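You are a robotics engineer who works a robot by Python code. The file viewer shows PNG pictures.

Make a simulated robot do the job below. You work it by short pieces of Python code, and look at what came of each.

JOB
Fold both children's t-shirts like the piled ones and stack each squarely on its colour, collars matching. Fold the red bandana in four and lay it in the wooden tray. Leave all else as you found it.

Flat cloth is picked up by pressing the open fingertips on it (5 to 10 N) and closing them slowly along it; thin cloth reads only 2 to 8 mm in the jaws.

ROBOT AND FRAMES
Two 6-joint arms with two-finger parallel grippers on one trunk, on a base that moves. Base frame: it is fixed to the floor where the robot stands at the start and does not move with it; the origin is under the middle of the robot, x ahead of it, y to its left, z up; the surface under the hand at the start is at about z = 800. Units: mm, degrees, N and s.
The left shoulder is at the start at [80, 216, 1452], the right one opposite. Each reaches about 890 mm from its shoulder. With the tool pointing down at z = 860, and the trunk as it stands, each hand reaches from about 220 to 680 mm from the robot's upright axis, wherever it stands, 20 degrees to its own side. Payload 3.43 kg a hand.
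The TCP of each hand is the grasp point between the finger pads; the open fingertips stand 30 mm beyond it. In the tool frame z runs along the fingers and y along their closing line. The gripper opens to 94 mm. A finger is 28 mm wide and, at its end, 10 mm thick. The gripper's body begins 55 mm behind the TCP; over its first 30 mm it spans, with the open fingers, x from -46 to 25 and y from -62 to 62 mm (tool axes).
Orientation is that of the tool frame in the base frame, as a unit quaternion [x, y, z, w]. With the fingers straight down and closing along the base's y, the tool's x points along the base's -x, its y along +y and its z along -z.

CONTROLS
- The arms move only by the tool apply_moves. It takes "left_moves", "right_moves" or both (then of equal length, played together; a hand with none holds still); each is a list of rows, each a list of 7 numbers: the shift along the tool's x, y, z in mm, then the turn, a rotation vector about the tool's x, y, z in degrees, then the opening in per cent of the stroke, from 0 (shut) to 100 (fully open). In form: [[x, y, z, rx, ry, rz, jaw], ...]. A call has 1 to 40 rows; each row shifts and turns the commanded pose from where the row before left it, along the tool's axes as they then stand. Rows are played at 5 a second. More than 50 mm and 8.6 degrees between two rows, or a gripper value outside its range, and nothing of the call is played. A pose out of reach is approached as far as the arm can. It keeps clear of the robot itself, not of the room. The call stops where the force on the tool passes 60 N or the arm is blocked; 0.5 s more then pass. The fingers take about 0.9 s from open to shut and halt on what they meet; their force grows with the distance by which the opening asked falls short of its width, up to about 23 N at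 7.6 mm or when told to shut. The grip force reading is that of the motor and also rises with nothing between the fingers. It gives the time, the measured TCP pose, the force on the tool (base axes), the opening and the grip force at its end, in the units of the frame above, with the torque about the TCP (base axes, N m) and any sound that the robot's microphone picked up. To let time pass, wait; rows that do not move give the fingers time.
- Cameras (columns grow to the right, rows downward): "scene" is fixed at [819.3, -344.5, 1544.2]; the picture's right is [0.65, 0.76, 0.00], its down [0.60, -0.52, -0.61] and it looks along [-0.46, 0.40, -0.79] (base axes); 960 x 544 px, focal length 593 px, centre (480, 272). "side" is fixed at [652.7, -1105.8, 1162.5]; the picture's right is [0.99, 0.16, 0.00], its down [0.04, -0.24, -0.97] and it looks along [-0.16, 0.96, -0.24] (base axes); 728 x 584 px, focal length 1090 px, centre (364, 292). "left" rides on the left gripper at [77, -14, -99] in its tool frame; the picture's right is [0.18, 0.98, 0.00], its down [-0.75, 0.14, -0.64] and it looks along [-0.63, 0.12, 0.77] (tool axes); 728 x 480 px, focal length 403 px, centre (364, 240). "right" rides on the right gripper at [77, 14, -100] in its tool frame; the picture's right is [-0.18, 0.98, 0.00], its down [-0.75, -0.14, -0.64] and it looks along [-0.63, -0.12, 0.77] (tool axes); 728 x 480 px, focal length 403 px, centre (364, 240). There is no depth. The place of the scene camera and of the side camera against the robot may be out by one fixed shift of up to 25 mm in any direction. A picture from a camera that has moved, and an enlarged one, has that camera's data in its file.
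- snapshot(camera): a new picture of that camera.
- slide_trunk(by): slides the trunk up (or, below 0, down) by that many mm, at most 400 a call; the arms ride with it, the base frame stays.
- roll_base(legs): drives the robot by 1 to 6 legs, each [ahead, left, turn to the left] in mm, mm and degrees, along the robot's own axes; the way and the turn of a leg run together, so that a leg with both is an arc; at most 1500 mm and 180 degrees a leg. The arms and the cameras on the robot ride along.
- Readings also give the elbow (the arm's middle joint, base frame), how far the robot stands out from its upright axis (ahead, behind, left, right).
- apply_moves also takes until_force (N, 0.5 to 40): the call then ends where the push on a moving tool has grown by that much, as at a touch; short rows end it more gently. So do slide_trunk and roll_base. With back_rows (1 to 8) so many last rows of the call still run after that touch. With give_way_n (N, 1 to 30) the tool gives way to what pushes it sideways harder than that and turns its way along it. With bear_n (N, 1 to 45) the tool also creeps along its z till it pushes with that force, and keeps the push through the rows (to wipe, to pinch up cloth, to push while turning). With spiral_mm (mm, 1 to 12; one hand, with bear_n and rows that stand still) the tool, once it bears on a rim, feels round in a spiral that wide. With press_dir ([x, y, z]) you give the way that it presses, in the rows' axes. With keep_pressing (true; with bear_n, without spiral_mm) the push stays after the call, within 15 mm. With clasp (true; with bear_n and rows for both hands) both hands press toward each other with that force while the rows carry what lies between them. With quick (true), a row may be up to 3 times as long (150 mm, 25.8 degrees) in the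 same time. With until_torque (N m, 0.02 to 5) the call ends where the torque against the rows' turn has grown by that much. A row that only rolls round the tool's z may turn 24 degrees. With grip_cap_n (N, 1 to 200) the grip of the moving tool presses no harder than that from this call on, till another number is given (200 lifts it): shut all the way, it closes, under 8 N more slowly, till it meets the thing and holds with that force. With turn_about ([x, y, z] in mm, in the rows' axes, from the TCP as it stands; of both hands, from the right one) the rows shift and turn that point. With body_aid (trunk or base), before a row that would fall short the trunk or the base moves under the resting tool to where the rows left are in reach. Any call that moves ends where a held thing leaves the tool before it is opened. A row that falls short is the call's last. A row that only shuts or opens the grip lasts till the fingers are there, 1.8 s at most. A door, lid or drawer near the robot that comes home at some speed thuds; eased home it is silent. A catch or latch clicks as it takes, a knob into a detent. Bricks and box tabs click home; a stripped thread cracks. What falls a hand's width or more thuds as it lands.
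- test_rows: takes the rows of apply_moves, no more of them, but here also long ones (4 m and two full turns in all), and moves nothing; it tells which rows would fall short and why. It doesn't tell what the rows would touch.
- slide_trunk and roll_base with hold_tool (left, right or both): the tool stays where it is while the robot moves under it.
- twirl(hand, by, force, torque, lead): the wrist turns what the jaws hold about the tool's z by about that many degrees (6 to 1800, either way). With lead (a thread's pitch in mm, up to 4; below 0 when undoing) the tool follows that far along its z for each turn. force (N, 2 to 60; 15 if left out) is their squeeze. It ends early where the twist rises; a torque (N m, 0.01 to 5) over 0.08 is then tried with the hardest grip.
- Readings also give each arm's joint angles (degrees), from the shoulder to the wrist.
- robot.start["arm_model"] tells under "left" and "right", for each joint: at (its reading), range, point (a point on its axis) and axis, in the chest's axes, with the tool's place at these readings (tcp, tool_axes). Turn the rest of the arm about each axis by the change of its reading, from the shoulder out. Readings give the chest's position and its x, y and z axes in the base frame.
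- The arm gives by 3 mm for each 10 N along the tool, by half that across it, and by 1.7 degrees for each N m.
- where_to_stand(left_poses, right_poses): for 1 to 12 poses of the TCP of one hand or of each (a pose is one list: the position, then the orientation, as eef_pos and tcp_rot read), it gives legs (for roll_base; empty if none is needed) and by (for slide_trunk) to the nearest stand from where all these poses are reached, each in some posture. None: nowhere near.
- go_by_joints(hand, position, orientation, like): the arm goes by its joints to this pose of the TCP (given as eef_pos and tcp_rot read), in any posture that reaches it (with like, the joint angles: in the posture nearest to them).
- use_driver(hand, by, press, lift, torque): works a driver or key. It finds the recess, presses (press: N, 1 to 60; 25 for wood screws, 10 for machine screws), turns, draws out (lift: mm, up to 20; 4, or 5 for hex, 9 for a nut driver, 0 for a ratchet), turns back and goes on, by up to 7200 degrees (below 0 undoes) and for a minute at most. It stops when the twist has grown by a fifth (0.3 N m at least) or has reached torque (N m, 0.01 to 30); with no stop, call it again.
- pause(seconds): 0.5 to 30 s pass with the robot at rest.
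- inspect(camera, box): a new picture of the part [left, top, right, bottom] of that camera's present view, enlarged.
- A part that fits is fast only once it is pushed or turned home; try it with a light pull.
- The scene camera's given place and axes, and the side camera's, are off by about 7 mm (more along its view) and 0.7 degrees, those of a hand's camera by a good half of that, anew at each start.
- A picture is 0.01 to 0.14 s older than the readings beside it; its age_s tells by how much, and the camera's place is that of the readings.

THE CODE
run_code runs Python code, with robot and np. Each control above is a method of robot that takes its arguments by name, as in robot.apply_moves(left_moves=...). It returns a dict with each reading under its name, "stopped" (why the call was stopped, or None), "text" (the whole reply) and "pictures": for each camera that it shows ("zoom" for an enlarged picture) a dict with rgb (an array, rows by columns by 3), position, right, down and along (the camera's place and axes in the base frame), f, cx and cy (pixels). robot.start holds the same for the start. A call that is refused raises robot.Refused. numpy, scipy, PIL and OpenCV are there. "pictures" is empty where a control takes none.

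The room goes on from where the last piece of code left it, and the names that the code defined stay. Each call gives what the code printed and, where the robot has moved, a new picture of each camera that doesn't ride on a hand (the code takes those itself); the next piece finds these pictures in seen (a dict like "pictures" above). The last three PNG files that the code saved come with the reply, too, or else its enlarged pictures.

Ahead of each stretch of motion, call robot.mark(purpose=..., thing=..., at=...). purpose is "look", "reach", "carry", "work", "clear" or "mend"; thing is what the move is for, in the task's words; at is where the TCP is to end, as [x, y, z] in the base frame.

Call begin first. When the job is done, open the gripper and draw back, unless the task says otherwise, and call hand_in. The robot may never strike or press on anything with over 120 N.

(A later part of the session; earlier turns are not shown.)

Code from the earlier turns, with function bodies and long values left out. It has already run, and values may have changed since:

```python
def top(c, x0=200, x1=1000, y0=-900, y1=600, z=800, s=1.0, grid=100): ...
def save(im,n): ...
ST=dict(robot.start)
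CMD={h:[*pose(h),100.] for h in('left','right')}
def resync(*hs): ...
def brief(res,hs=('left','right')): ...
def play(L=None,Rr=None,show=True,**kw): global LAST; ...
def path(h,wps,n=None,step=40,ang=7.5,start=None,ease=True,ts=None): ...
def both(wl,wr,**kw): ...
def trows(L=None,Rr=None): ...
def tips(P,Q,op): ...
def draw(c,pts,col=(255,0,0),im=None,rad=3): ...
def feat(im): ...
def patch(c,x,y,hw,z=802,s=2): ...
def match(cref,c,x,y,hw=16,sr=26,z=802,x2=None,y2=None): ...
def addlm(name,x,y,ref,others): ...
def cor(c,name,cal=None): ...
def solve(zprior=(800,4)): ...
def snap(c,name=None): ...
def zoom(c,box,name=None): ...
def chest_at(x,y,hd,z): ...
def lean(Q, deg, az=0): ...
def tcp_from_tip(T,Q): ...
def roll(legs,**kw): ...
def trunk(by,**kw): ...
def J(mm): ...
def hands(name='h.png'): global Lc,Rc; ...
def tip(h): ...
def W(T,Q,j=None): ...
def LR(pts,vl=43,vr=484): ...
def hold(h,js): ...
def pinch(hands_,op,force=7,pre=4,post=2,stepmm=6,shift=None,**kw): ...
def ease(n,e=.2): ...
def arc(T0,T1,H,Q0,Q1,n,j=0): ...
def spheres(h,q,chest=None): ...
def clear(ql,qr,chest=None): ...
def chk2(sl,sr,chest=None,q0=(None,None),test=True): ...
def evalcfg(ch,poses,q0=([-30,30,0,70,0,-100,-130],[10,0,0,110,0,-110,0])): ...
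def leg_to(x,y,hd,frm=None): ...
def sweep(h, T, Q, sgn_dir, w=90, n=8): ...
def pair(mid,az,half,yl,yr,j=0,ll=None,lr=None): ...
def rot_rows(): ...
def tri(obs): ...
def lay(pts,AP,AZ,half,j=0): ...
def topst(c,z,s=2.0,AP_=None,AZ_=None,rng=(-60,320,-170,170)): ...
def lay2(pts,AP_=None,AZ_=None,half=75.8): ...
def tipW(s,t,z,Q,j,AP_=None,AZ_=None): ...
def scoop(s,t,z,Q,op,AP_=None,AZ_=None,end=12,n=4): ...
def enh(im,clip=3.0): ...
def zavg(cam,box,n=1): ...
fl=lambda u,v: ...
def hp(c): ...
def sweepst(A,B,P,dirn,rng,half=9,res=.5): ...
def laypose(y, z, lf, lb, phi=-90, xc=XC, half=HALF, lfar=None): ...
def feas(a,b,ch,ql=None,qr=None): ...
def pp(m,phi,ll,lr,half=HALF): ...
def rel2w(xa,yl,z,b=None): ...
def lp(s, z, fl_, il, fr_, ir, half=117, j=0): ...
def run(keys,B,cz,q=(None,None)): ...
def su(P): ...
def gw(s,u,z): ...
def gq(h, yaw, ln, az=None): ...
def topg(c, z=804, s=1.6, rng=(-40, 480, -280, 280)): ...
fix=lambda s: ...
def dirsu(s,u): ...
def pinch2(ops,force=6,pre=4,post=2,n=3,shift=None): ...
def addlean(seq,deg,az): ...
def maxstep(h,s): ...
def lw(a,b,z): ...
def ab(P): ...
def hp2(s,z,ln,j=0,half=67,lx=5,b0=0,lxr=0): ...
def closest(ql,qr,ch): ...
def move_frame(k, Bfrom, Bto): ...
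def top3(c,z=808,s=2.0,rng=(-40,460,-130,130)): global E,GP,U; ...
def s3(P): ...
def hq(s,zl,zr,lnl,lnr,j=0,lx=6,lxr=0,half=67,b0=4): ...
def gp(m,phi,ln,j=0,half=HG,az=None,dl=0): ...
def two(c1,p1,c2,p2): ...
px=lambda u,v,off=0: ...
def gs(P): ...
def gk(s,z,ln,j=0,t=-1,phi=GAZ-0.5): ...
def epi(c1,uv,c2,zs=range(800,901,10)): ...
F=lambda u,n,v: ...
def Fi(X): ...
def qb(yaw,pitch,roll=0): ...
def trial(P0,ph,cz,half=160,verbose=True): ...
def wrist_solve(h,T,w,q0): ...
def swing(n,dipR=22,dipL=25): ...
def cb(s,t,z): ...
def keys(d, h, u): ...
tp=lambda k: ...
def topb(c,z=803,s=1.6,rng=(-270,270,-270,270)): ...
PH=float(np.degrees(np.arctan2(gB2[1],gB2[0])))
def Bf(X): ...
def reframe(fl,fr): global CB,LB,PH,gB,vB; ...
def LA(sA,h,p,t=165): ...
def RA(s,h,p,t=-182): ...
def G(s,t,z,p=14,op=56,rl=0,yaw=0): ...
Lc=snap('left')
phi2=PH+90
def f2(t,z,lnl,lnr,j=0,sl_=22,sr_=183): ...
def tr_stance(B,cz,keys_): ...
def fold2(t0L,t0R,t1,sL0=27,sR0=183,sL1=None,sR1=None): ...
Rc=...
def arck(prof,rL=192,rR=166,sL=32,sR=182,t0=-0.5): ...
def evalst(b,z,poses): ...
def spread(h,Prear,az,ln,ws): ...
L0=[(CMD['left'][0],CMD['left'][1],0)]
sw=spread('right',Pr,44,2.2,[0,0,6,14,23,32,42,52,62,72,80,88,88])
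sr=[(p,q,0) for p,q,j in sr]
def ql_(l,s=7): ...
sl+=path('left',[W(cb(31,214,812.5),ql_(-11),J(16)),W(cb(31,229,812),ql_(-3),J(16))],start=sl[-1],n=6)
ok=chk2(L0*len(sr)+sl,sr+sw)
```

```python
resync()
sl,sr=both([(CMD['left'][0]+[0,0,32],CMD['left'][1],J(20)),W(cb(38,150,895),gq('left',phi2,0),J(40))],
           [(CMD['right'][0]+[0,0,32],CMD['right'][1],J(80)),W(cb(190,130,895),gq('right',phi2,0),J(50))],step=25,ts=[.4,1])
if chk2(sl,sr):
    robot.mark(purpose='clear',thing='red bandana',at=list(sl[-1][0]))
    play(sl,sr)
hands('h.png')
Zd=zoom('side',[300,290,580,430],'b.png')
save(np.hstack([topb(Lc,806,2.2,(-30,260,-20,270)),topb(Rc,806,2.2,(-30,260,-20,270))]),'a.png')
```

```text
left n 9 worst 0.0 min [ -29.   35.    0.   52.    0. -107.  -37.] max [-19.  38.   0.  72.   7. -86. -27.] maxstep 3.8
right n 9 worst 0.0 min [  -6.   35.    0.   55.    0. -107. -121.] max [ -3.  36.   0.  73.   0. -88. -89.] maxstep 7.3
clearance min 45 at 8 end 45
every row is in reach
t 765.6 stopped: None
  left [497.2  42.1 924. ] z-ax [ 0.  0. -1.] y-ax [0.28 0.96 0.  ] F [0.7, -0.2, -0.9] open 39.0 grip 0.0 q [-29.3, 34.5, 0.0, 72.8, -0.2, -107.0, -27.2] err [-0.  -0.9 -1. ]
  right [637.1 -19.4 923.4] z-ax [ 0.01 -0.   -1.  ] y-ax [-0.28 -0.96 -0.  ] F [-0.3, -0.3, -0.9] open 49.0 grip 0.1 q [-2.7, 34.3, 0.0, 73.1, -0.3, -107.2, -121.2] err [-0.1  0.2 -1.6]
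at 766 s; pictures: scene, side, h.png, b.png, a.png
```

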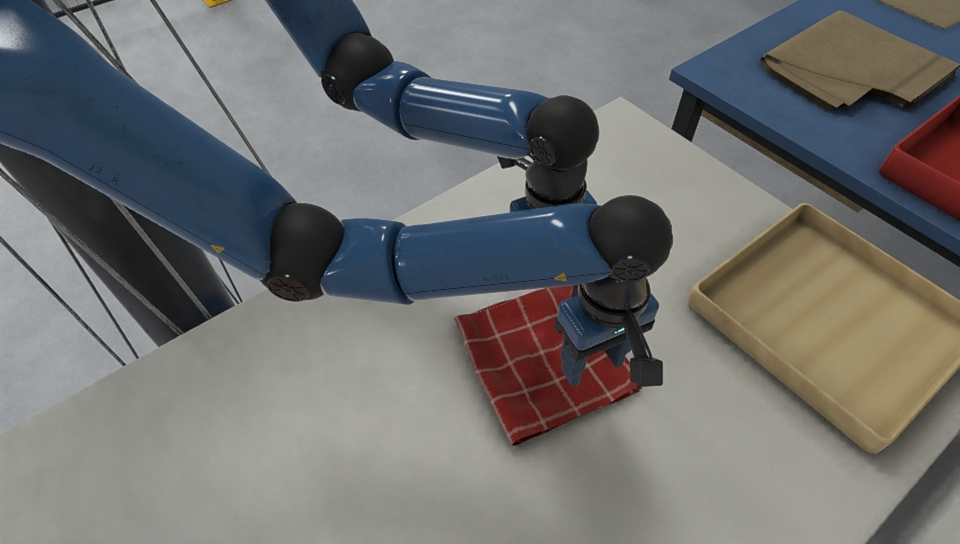

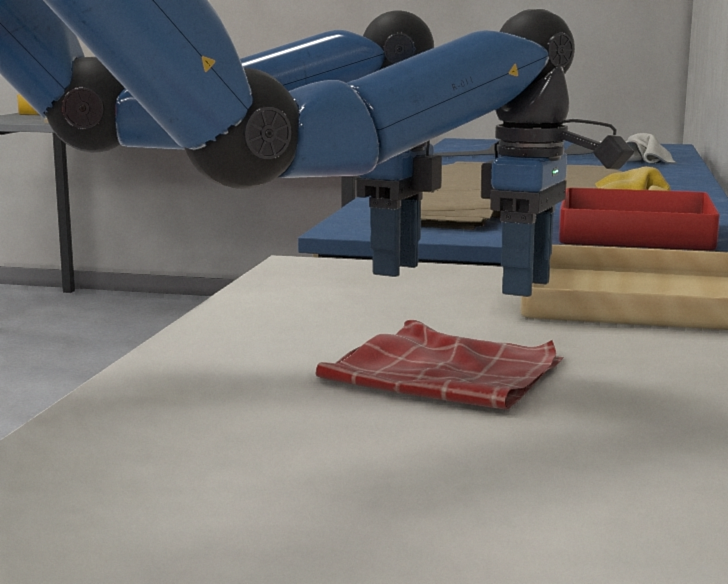

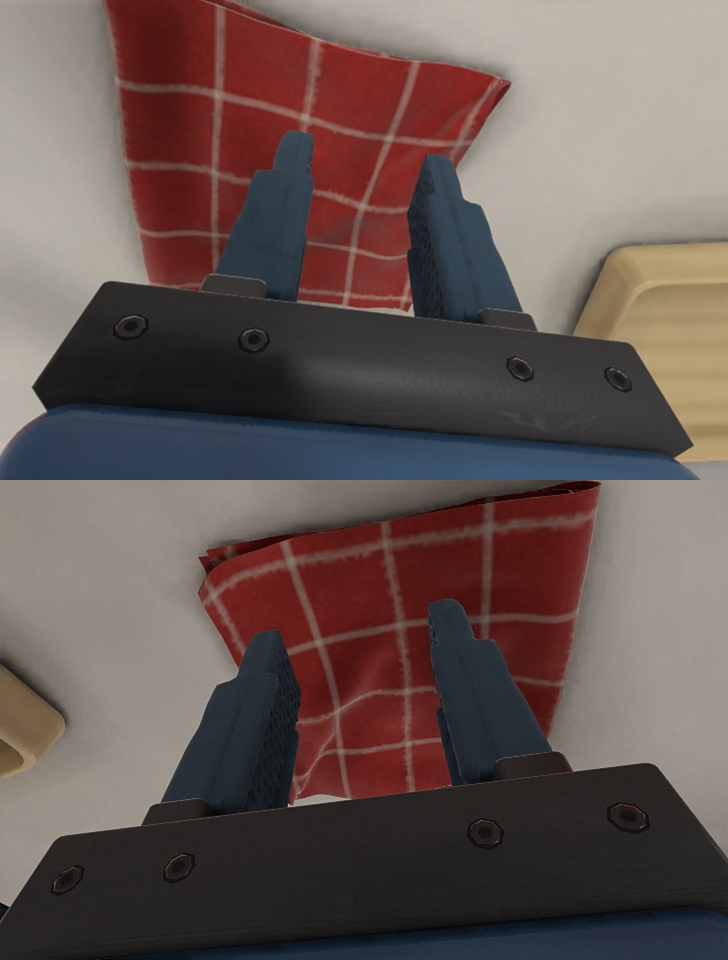

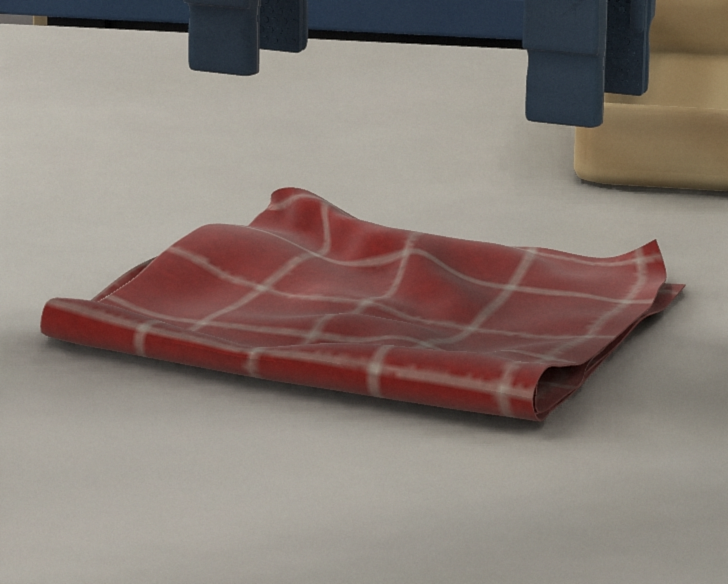

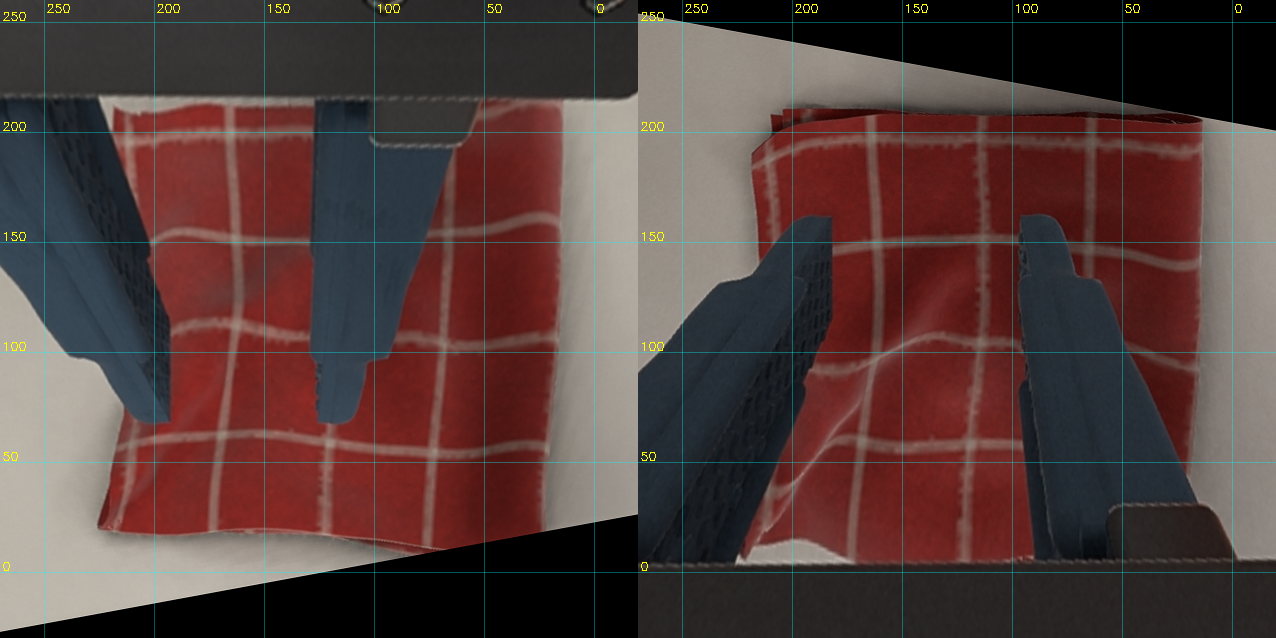

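```python
Sc=snap('scene'); Zt=zoom('scene',[670,180,960,470])
save(np.hstack([top(Zt,590,970,150,530,z=840,s=2.0,grid=50),top(Zt,590,970,150,530,z=806,s=2.0,grid=50)]),'a.png')
save(Zt['rgb'],'b.png')
```

```text
at 766 s; pictures: a.png, b.png
```

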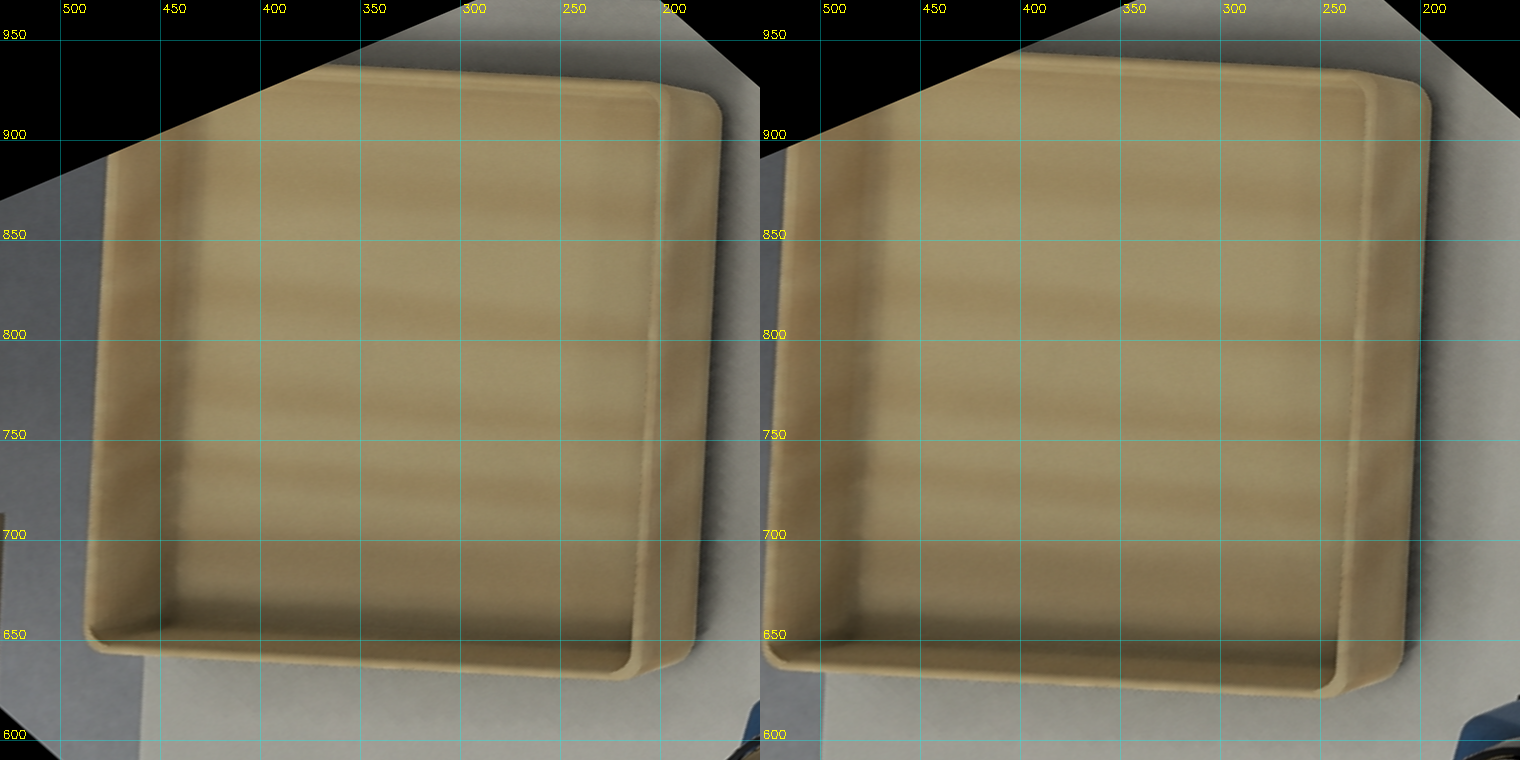

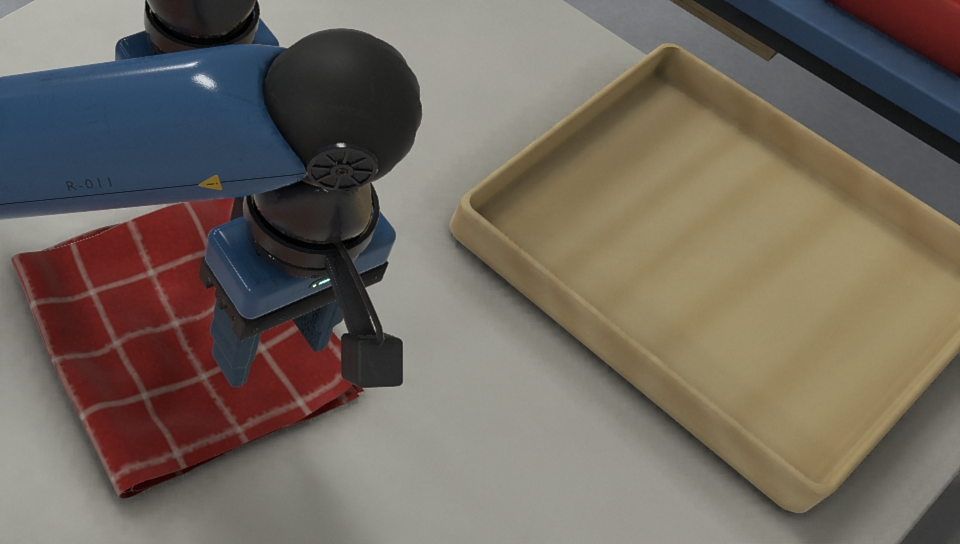

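```python
resync()
ph3=71.6; HF=72
def prs(lst): 
    a=[gp(*x[:3],j=x[3],half=HF) for x in lst]; return [p[0] for p in a],[p[1] for p in a]
mid0=cb(109,30.8,0)
A,B=prs([(cb(109,50,860),ph3,0,J(40)),(mid0+[0,0,808],ph3,2,J(40))])
sl,sr=both(A,B,step=25,ts=[.6,1])
print(chk2(sl,sr)); appr=(sl,sr)
M1=np.array([485,40,1048.])
A,B=prs([(cb(109,54,818),ph3,4,0),(cb(109,75,870),ph3,15,0),(cb(105,115,950),70,30,0),(M1,52,44,0)])
st=gp(cb(109,51,802),ph3,2,0,HF)
sl=path('left',A,start=st[0],n=16); sr=path('right',B,start=st[1],n=16)
chk2(sl,sr,q0=chk2.q,test=False); qlift=chk2.q
B0=tuple(ST['robot x, y, heading']); B1=(45,125,15); ch=chest_at(*B1,1347.6)
TC=np.array([786,340,0.]); ta=np.radians(-2.7); tu=np.array([np.cos(ta),np.sin(ta),0]); tv=np.array([-np.sin(ta),np.cos(ta),0])
def tc(u,z,v=0): return TC+tu*u+tv*v+[0,0,z]
s0=(move_frame(sl[-1],B0,B1),move_frame(sr[-1],B0,B1)); print(s0[0][0],s0[1][0])
lay=[(tc(20,1052),2,52,0),(tc(88,1020),-2.7,54,0),(tc(86,980),-2.7,54,0),(tc(76,952),-2.7,52,0),(tc(45,902),-2.7,47,0),(tc(1,850),-2.7,38,0),(tc(-35,824),-2.7,28,0),(tc(-62,815),-2.7,18,0),(tc(-88,815),-2.7,12,0)]
A,B=prs(lay)
sl=path('left',A,start=s0[0],n=30); sr=path('right',B,start=s0[1],n=30)
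chk2(sl,sr,chest=ch,q0=qlift)
```

```text
left n 8 worst 0.0 min [ -42.   25.    0.   73.   -2. -108.  -26.] max [-30.  34.   0.  79.  -0. -98. -17.] maxstep 3.5
right n 8 worst 0.0 min [  -2.   16.    0.   76.   -0. -111. -125.] max [   4.   33.    0.   89.    1. -101. -121.] maxstep 5.7
clearance min 21 at 7 end 21
every row is in reach
True
left n 16 worst 0.0 min [ -44.   15.    0.   72.  -34. -106.  -58.] max [-37.  26.   0. 122.  -3. -97. -19.] maxstep 5.1
right n 16 worst 0.0 min [ -11.   10.    0.   83.    1. -100. -124.] max [  4.  18.   0. 130.  16. -96. -91.] maxstep 4.6
clearance min 22 at 3 end 40
[ 535.48776541  282.19244016 1069.58019401] [ 601.75653441  154.3470247  1069.58019401]
left n 30 worst 0.0 min [ -35.   15.    0.   37.  -31. -102. -104.] max [ -9.  51.   0. 122.  11. -37. -60.] maxstep 10.8
right n 30 worst 0.0 min [-21.  11.   0.  46. -36. -95. -89.] max [-13.  46.   0. 128.  -1. -54. -41.] maxstep 8.3
clearance min 31 at 7 end 40
at 766 s; pictures: scene, side
```

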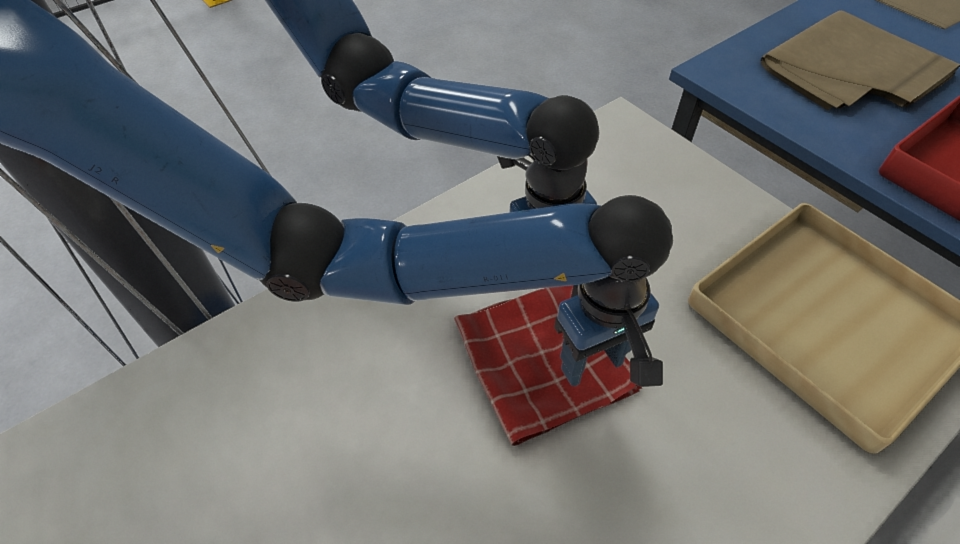

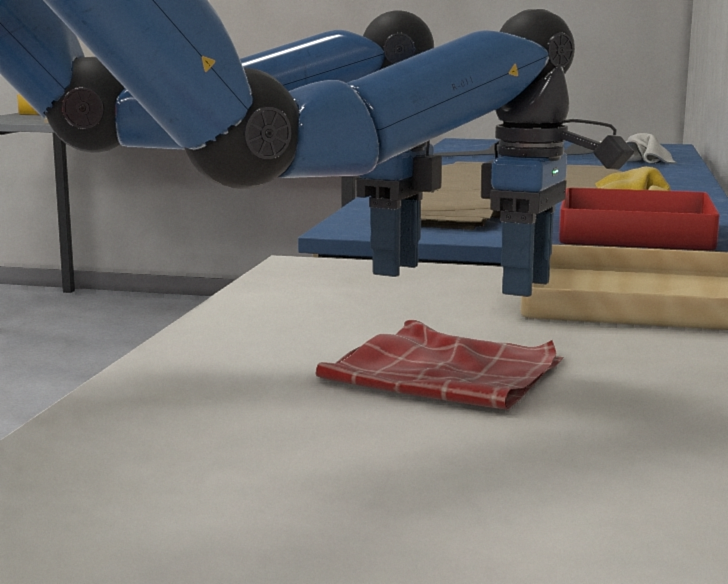

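```python
resync(); HF=75
A,B=prs([(cb(109,44,856),ph3,1,J(40)),(mid0+[0,0,808],ph3,2,J(40))])
sl,sr=both(A,B,step=22,ts=[.62,1])
if chk2(sl,sr):
    robot.mark(purpose='reach',thing='red bandana',at=list(sl[-1][0]))
    play(sl,sr)
hands('h.png')
Zd=zoom('side',[290,310,560,440],'b.png')
```

```text
left n 10 worst 0.0 min [ -42.   24.    0.   74.   -2. -108.  -26.] max [-30.  34.   0.  81.  -0. -98. -17.] maxstep 3.0
right n 10 worst 0.0 min [  -2.   16.    0.   75.   -0. -110. -125.] max [   4.   33.    0.   90.    1. -101. -121.] maxstep 5.1
clearance min 25 at 9 end 25
every row is in reach
t 768.1 stopped: None
  left [459.2 -68.6 837.7] z-ax [ 0.    0.04 -1.  ] y-ax [0.32 0.95 0.04] F [0.2, -0.1, 0.6] open 39.0 grip 0.0 q [-41.7, 24.4, 0.0, 74.0, -2.0, -98.2, -17.1] err [-0.5  0.3 -0.3]
  right [ 601.6 -115.7  838.5] z-ax [ 0.01  0.03 -1.  ] y-ax [-0.32 -0.95 -0.03] F [0.8, 0.2, 1.1] open 39.0 grip 0.1 q [3.8, 16.3, 0.0, 86.4, 1.2, -101.1, -125.3] err [-0.5  0.5  0.5]
at 768 s; pictures: scene, side, h.png, b.png
```

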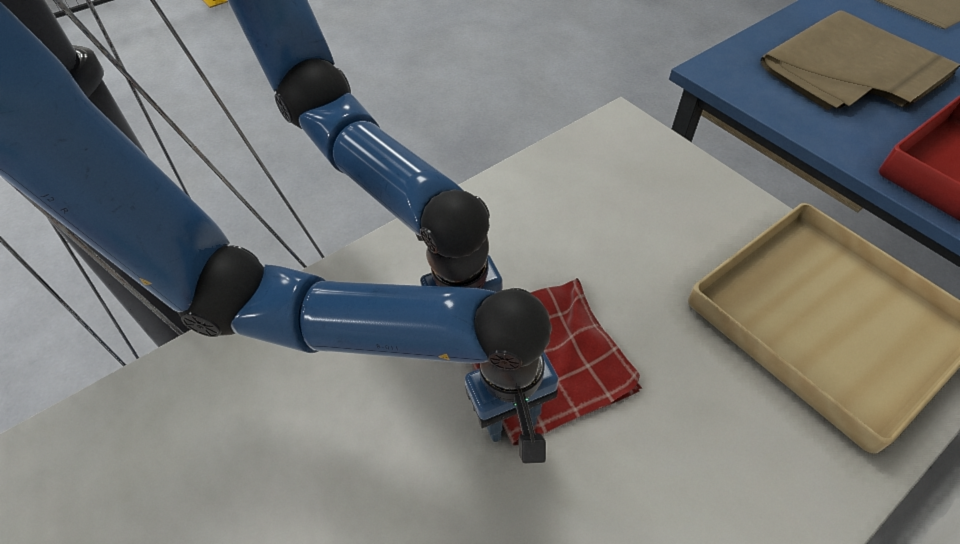

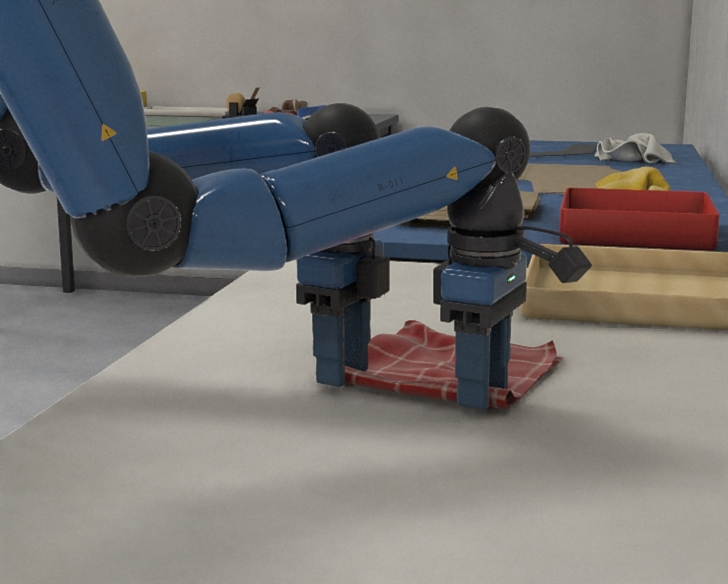

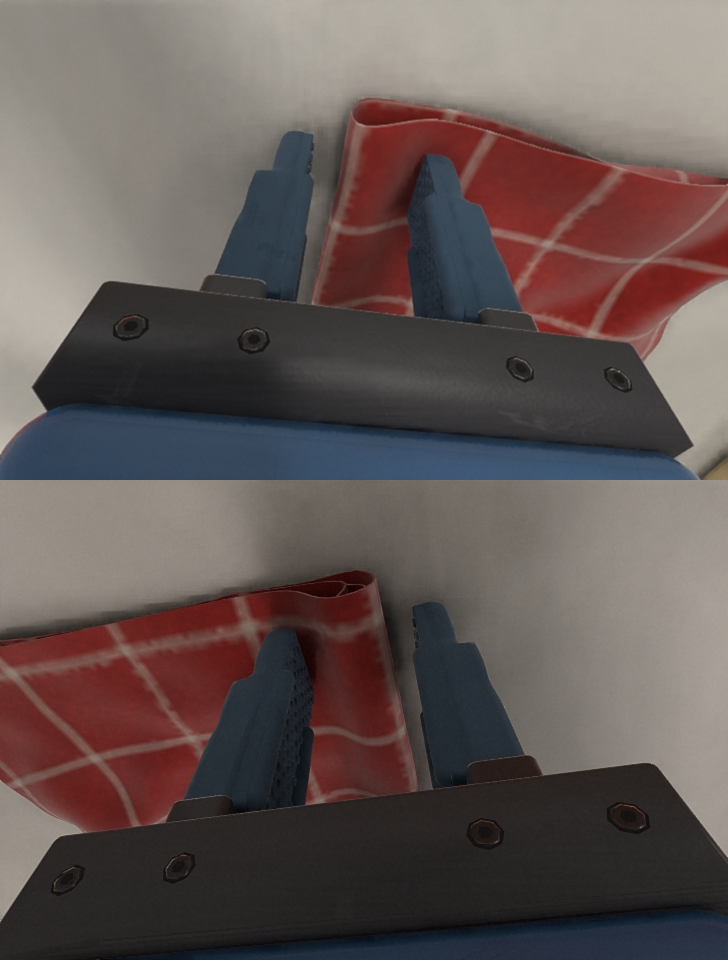

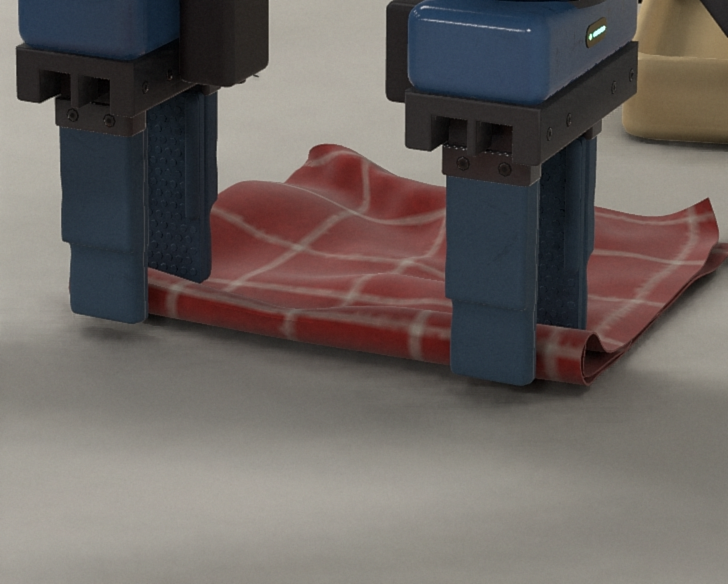

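```python
u3=np.array([np.cos(np.radians(ph3)),np.sin(np.radians(ph3)),0])
robot.mark(purpose='reach',thing='red bandana',at=list(CMD['left'][0]+u3*17+[0,0,-5]))
pinch2({'left':40,'right':40},force=6,pre=4,post=2,n=4,shift={'left':u3*17,'right':u3*17})
print(Bf(tip('left')),Bf(tip('right')))
hands('h.png')
Zd=zoom('side',[290,310,560,440],'b.png')
```

```text
t 770.6 stopped: None
  left [464.9 -53.4 833. ] z-ax [ 0.01  0.04 -1.  ] y-ax [0.32 0.95 0.04] F [1.3, -1.0, 6.2] open 10.9 grip 21.0 q [-40.0, 25.2, 0.0, 71.8, -2.2, -96.2, -18.8] err [-0.2 -0.7 -5. ]
  right [607.1 -99.5 832.2] z-ax [ 0.01  0.04 -1.  ] y-ax [-0.31 -0.95 -0.04] F [-1.6, -2.3, 6.0] open 13.4 grip 22.5 q [2.7, 18.6, 0.0, 81.7, 1.4, -98.7, -124.3] err [-0.3  0.6 -5.8]
[ 34.6  49.6 803. ] [184.   46.  802.2]
at 771 s; pictures: scene, side, h.png, b.png
```

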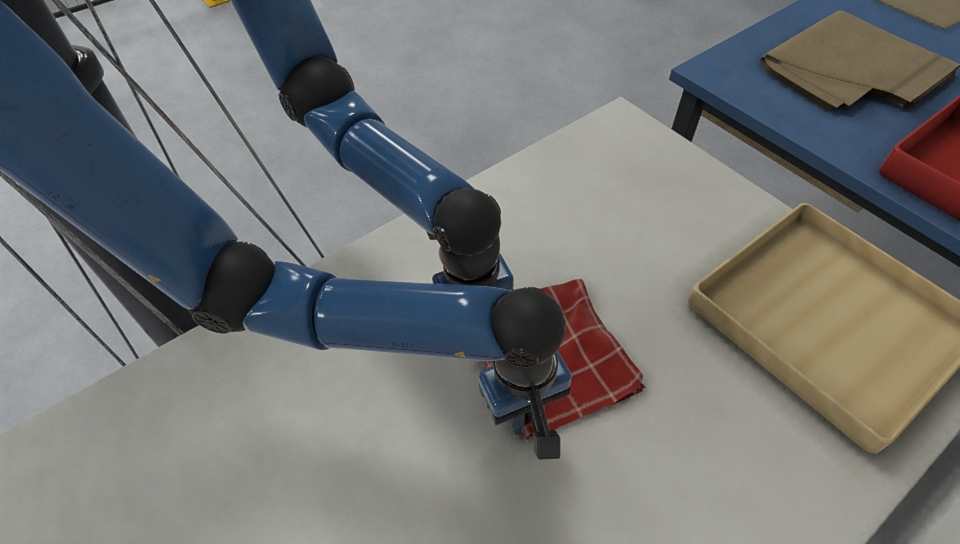

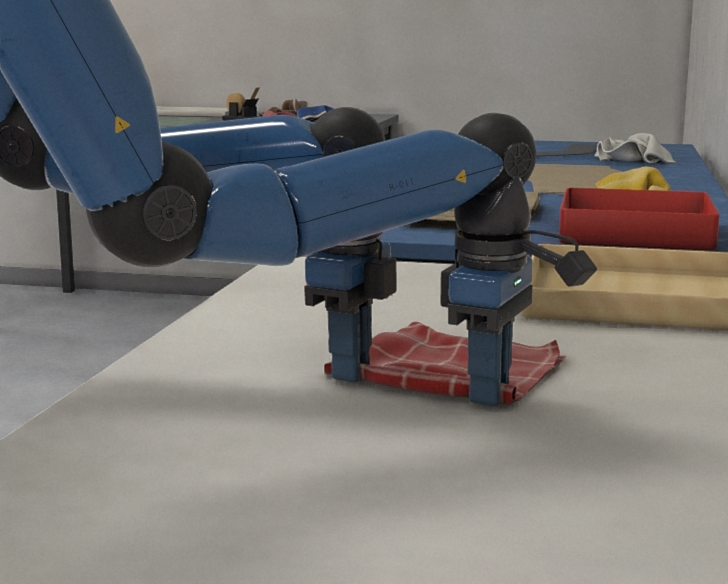

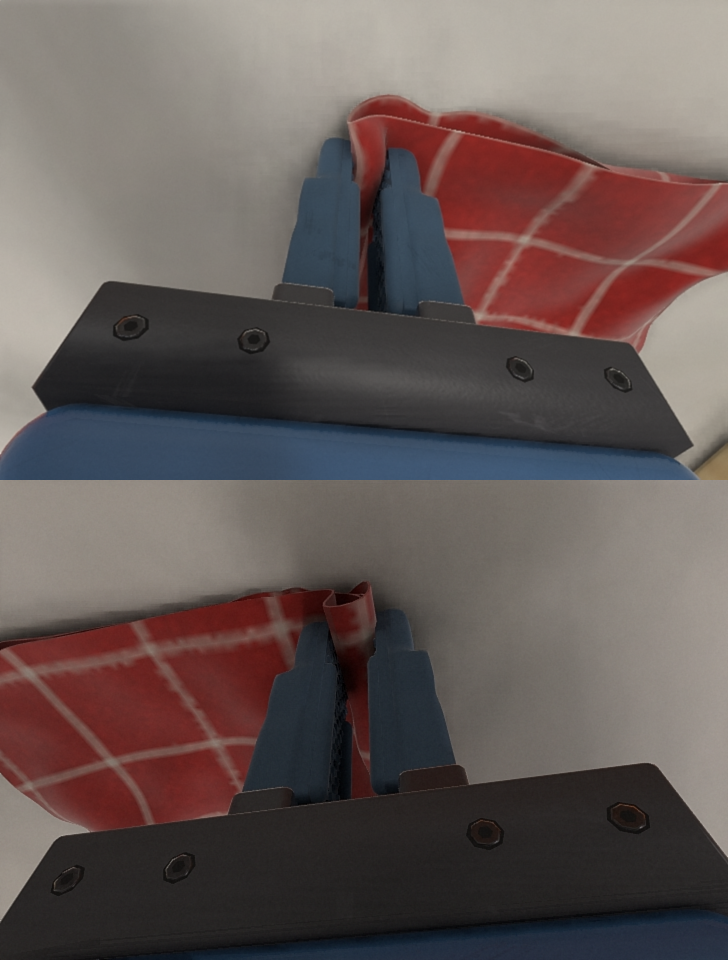

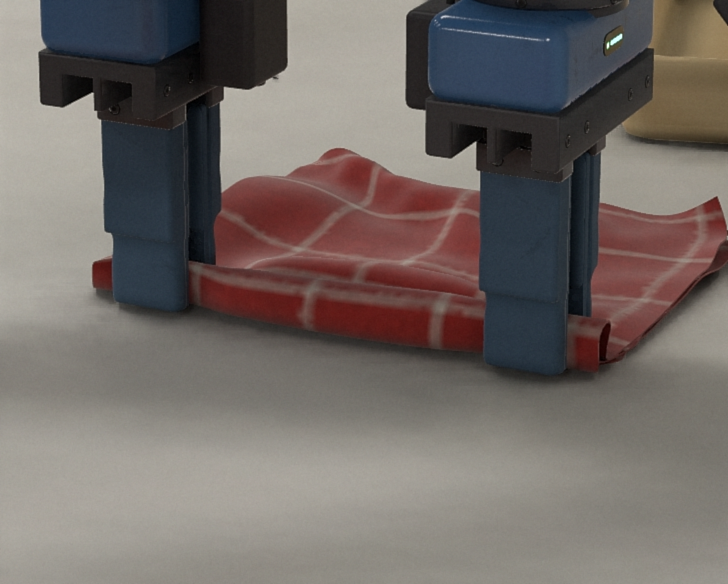

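```python
robot.mark(purpose='carry',thing='red bandana',at=list(gp(M1,52,44,0,HF)[0][0]))
A,B=prs([(cb(109.3,48.5,808),ph3,2.5,0),(cb(109.3,51,822),ph3,5,0),(cb(109.3,60,850),ph3,11,0)])
sl=path('left',A,n=8,ts=[.35,.65,1]); sr=path('right',B,n=8,ts=[.35,.65,1])
play(sl,sr)
hands('h.png')
Zd=zoom('side',[290,290,580,440],'b.png')
```

```text
t 772.7 stopped: None
  left [467.4 -43.6 880. ] z-ax [ 0.05  0.17 -0.98] y-ax [0.31 0.93 0.18] F [-0.2, -0.6, -1.0] open 10.9 grip 20.5 q [-42.2, 24.9, 0.0, 80.3, -10.4, -102.5, -18.4] err [0.5 1.8 0.6]
  right [609.1 -92.6 880.6] z-ax [ 0.06  0.17 -0.98] y-ax [-0.32 -0.93 -0.18] F [0.3, -0.3, -1.0] open 13.1 grip 22.6 q [4.2, 16.4, 0.0, 93.3, 6.2, -100.9, -123.8] err [-0.1  0.2  1.2]
at 773 s; pictures: scene, side, h.png, b.png
```

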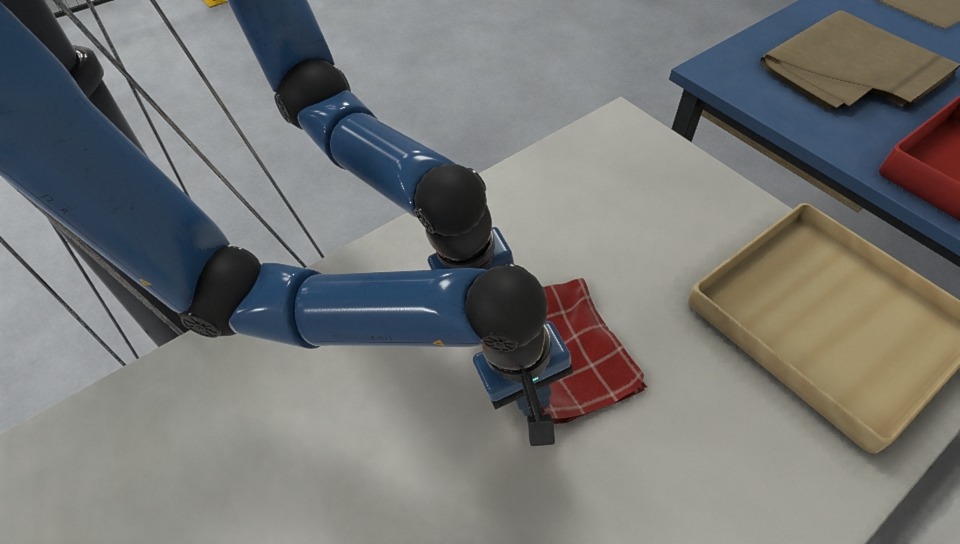

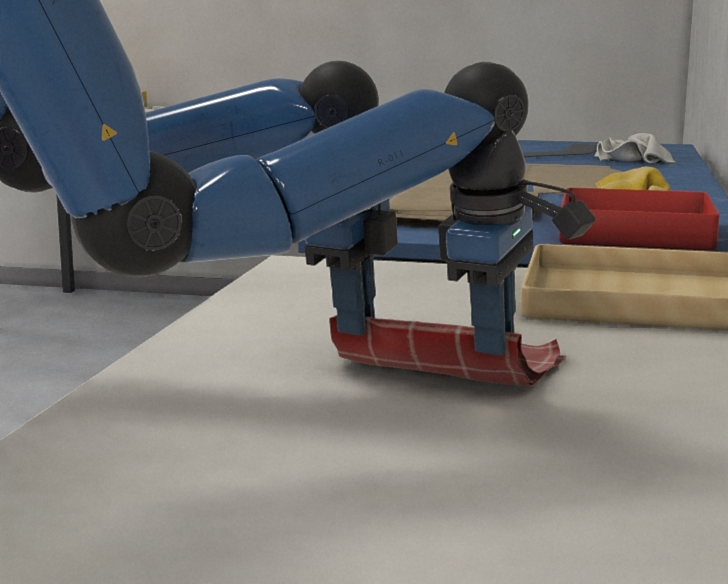

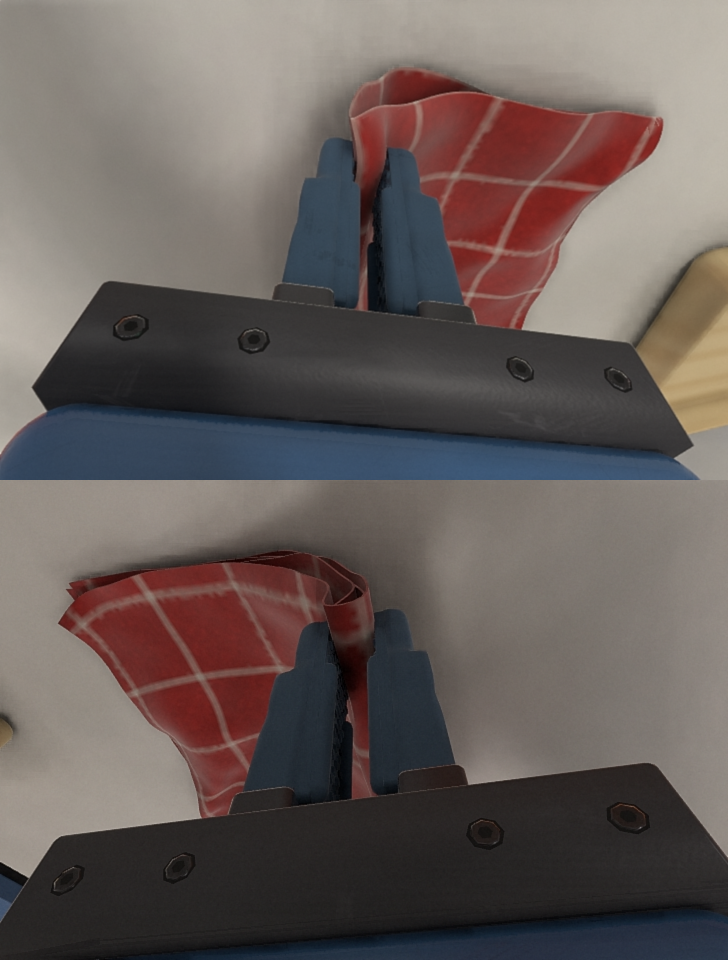

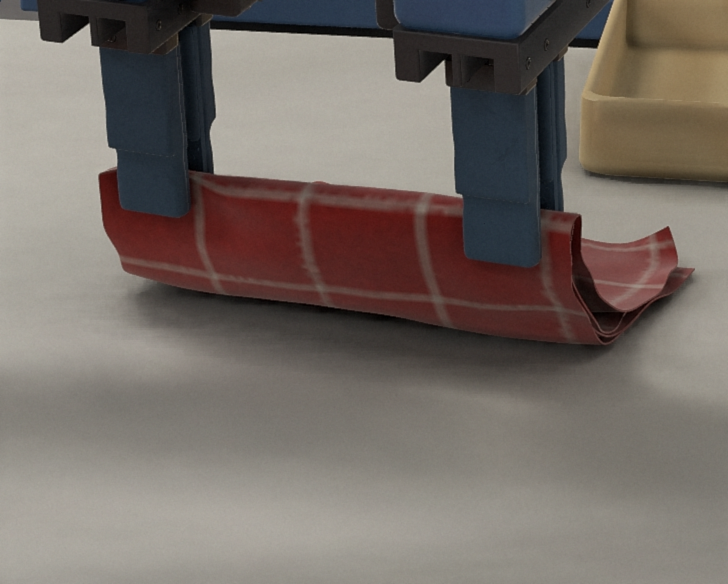

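```python
resync()
M1=np.array([488,42,1058.])
A,B=prs([(cb(108,85,900),ph3,20,0),(cb(105,120,965),69,31,0),(M1,52,42,0)])
sl,sr=both(A,B,step=20,ang=5)
if chk2(sl,sr):
    play(sl,sr)
hands('h.png')
Zd=zoom('side',[250,120,600,400],'b.png')
```

```text
left n 14 worst 0.0 min [ -44.   18.    0.   81.  -33. -107.  -60.] max [ -36.   26.    0.  122.  -12. -103.  -19.] maxstep 5.0
right n 14 worst 0.0 min [ -10.   13.    0.   94.    1. -101. -124.] max [  5.  18.   0. 129.  17. -98. -91.] maxstep 4.4
clearance min 26 at 0 end 46
every row is in reach
t 776.0 stopped: None
  left [ 416.4   71.1 1080.7] z-ax [ 0.41  0.53 -0.74] y-ax [0.46 0.58 0.67] F [0.8, -0.5, -1.9] open 11.2 grip 21.4 q [-36.5, 17.5, 0.0, 122.5, -31.6, -106.5, -60.0] err [-0.1 -1.3  0.4]
  right [ 534.6  -21.4 1080.6] z-ax [ 0.41  0.53 -0.74] y-ax [-0.45 -0.58 -0.67] F [-0.6, 0.1, -0.8] open 12.8 grip 23.2 q [-10.2, 12.9, 0.0, 129.7, 1.5, -100.3, -91.3] err [-0.1 -1.4  0.3]
at 777 s; pictures: scene, side, h.png, b.png
```

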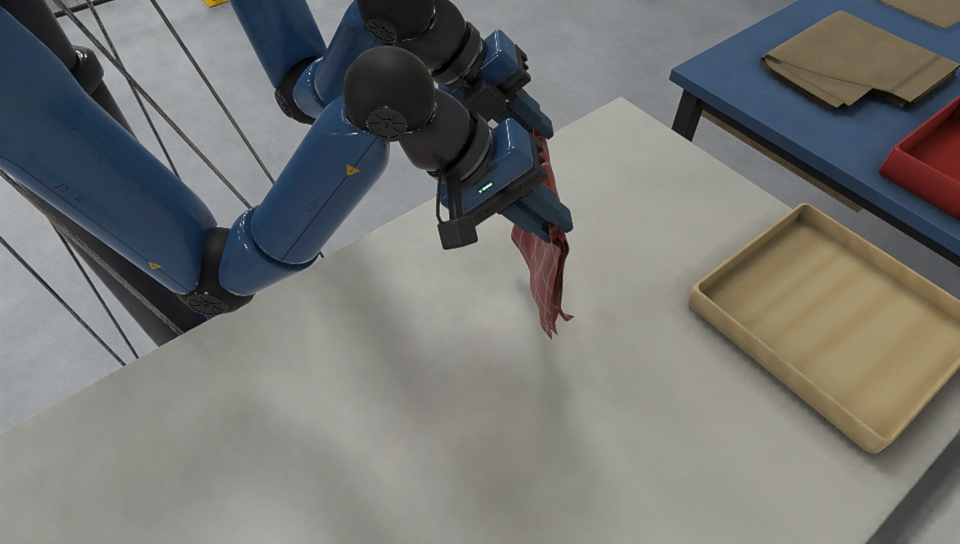

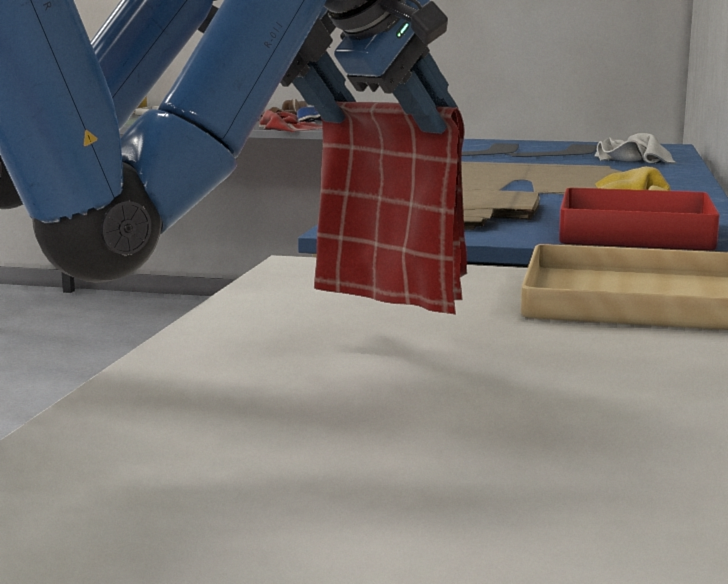

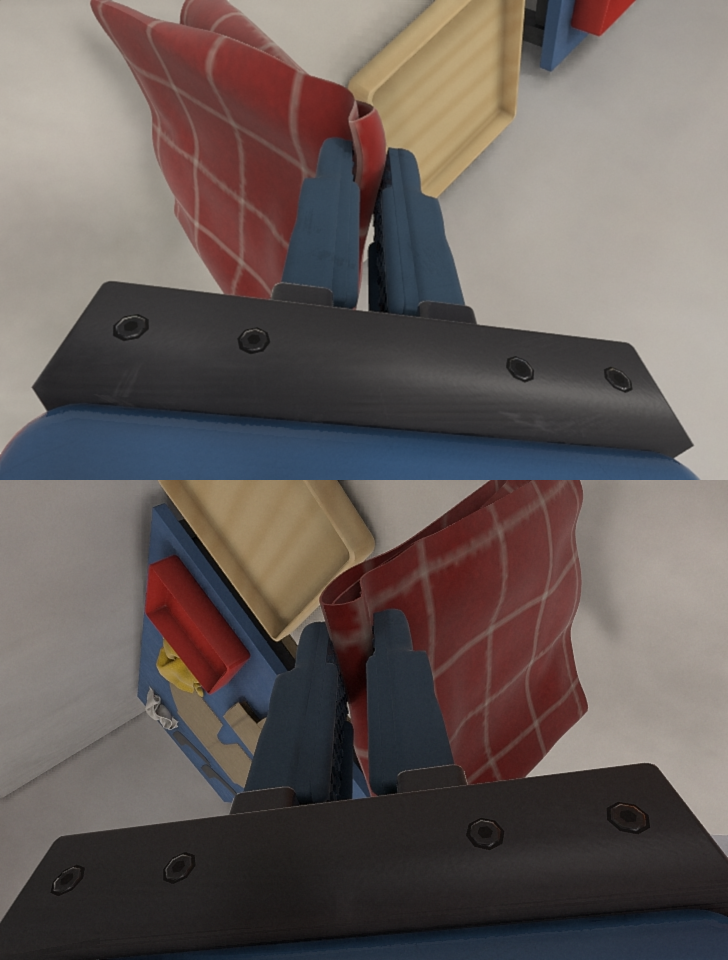

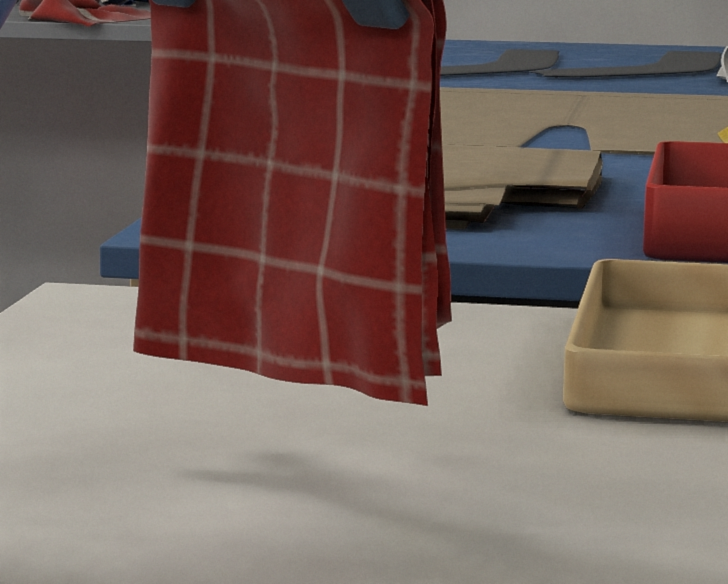

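```python
Sd=snap('side');Sc=snap('scene')
X,r=tri([(Sd,(456,313)),(Sc,(551,338))]); print(X,r,tip('right'))
robot.mark(purpose='carry',thing='red bandana',at=list(move_frame(CMD['left'],tuple(ST['robot x, y, heading']),(44,122,15))[0]))
res=roll([leg_to(44,122,15)])
print(tip('left'),tip('right'),ST['left_opening'],ST['right_opening'])
hands('h.png')
```

```text
[566.4 -12.2 862.5] [0.7 0.7] [ 546.94133828   -5.39604621 1058.42873859]
None [45.8, 125.1, 14.5] [41.5, 121.0, 1347.6]
[ 554.87980061  281.49710647 1058.87457708] [ 622.77811091  147.70374384 1058.41715466] 11.2 12.2
at 780 s; pictures: scene, side, h.png
```

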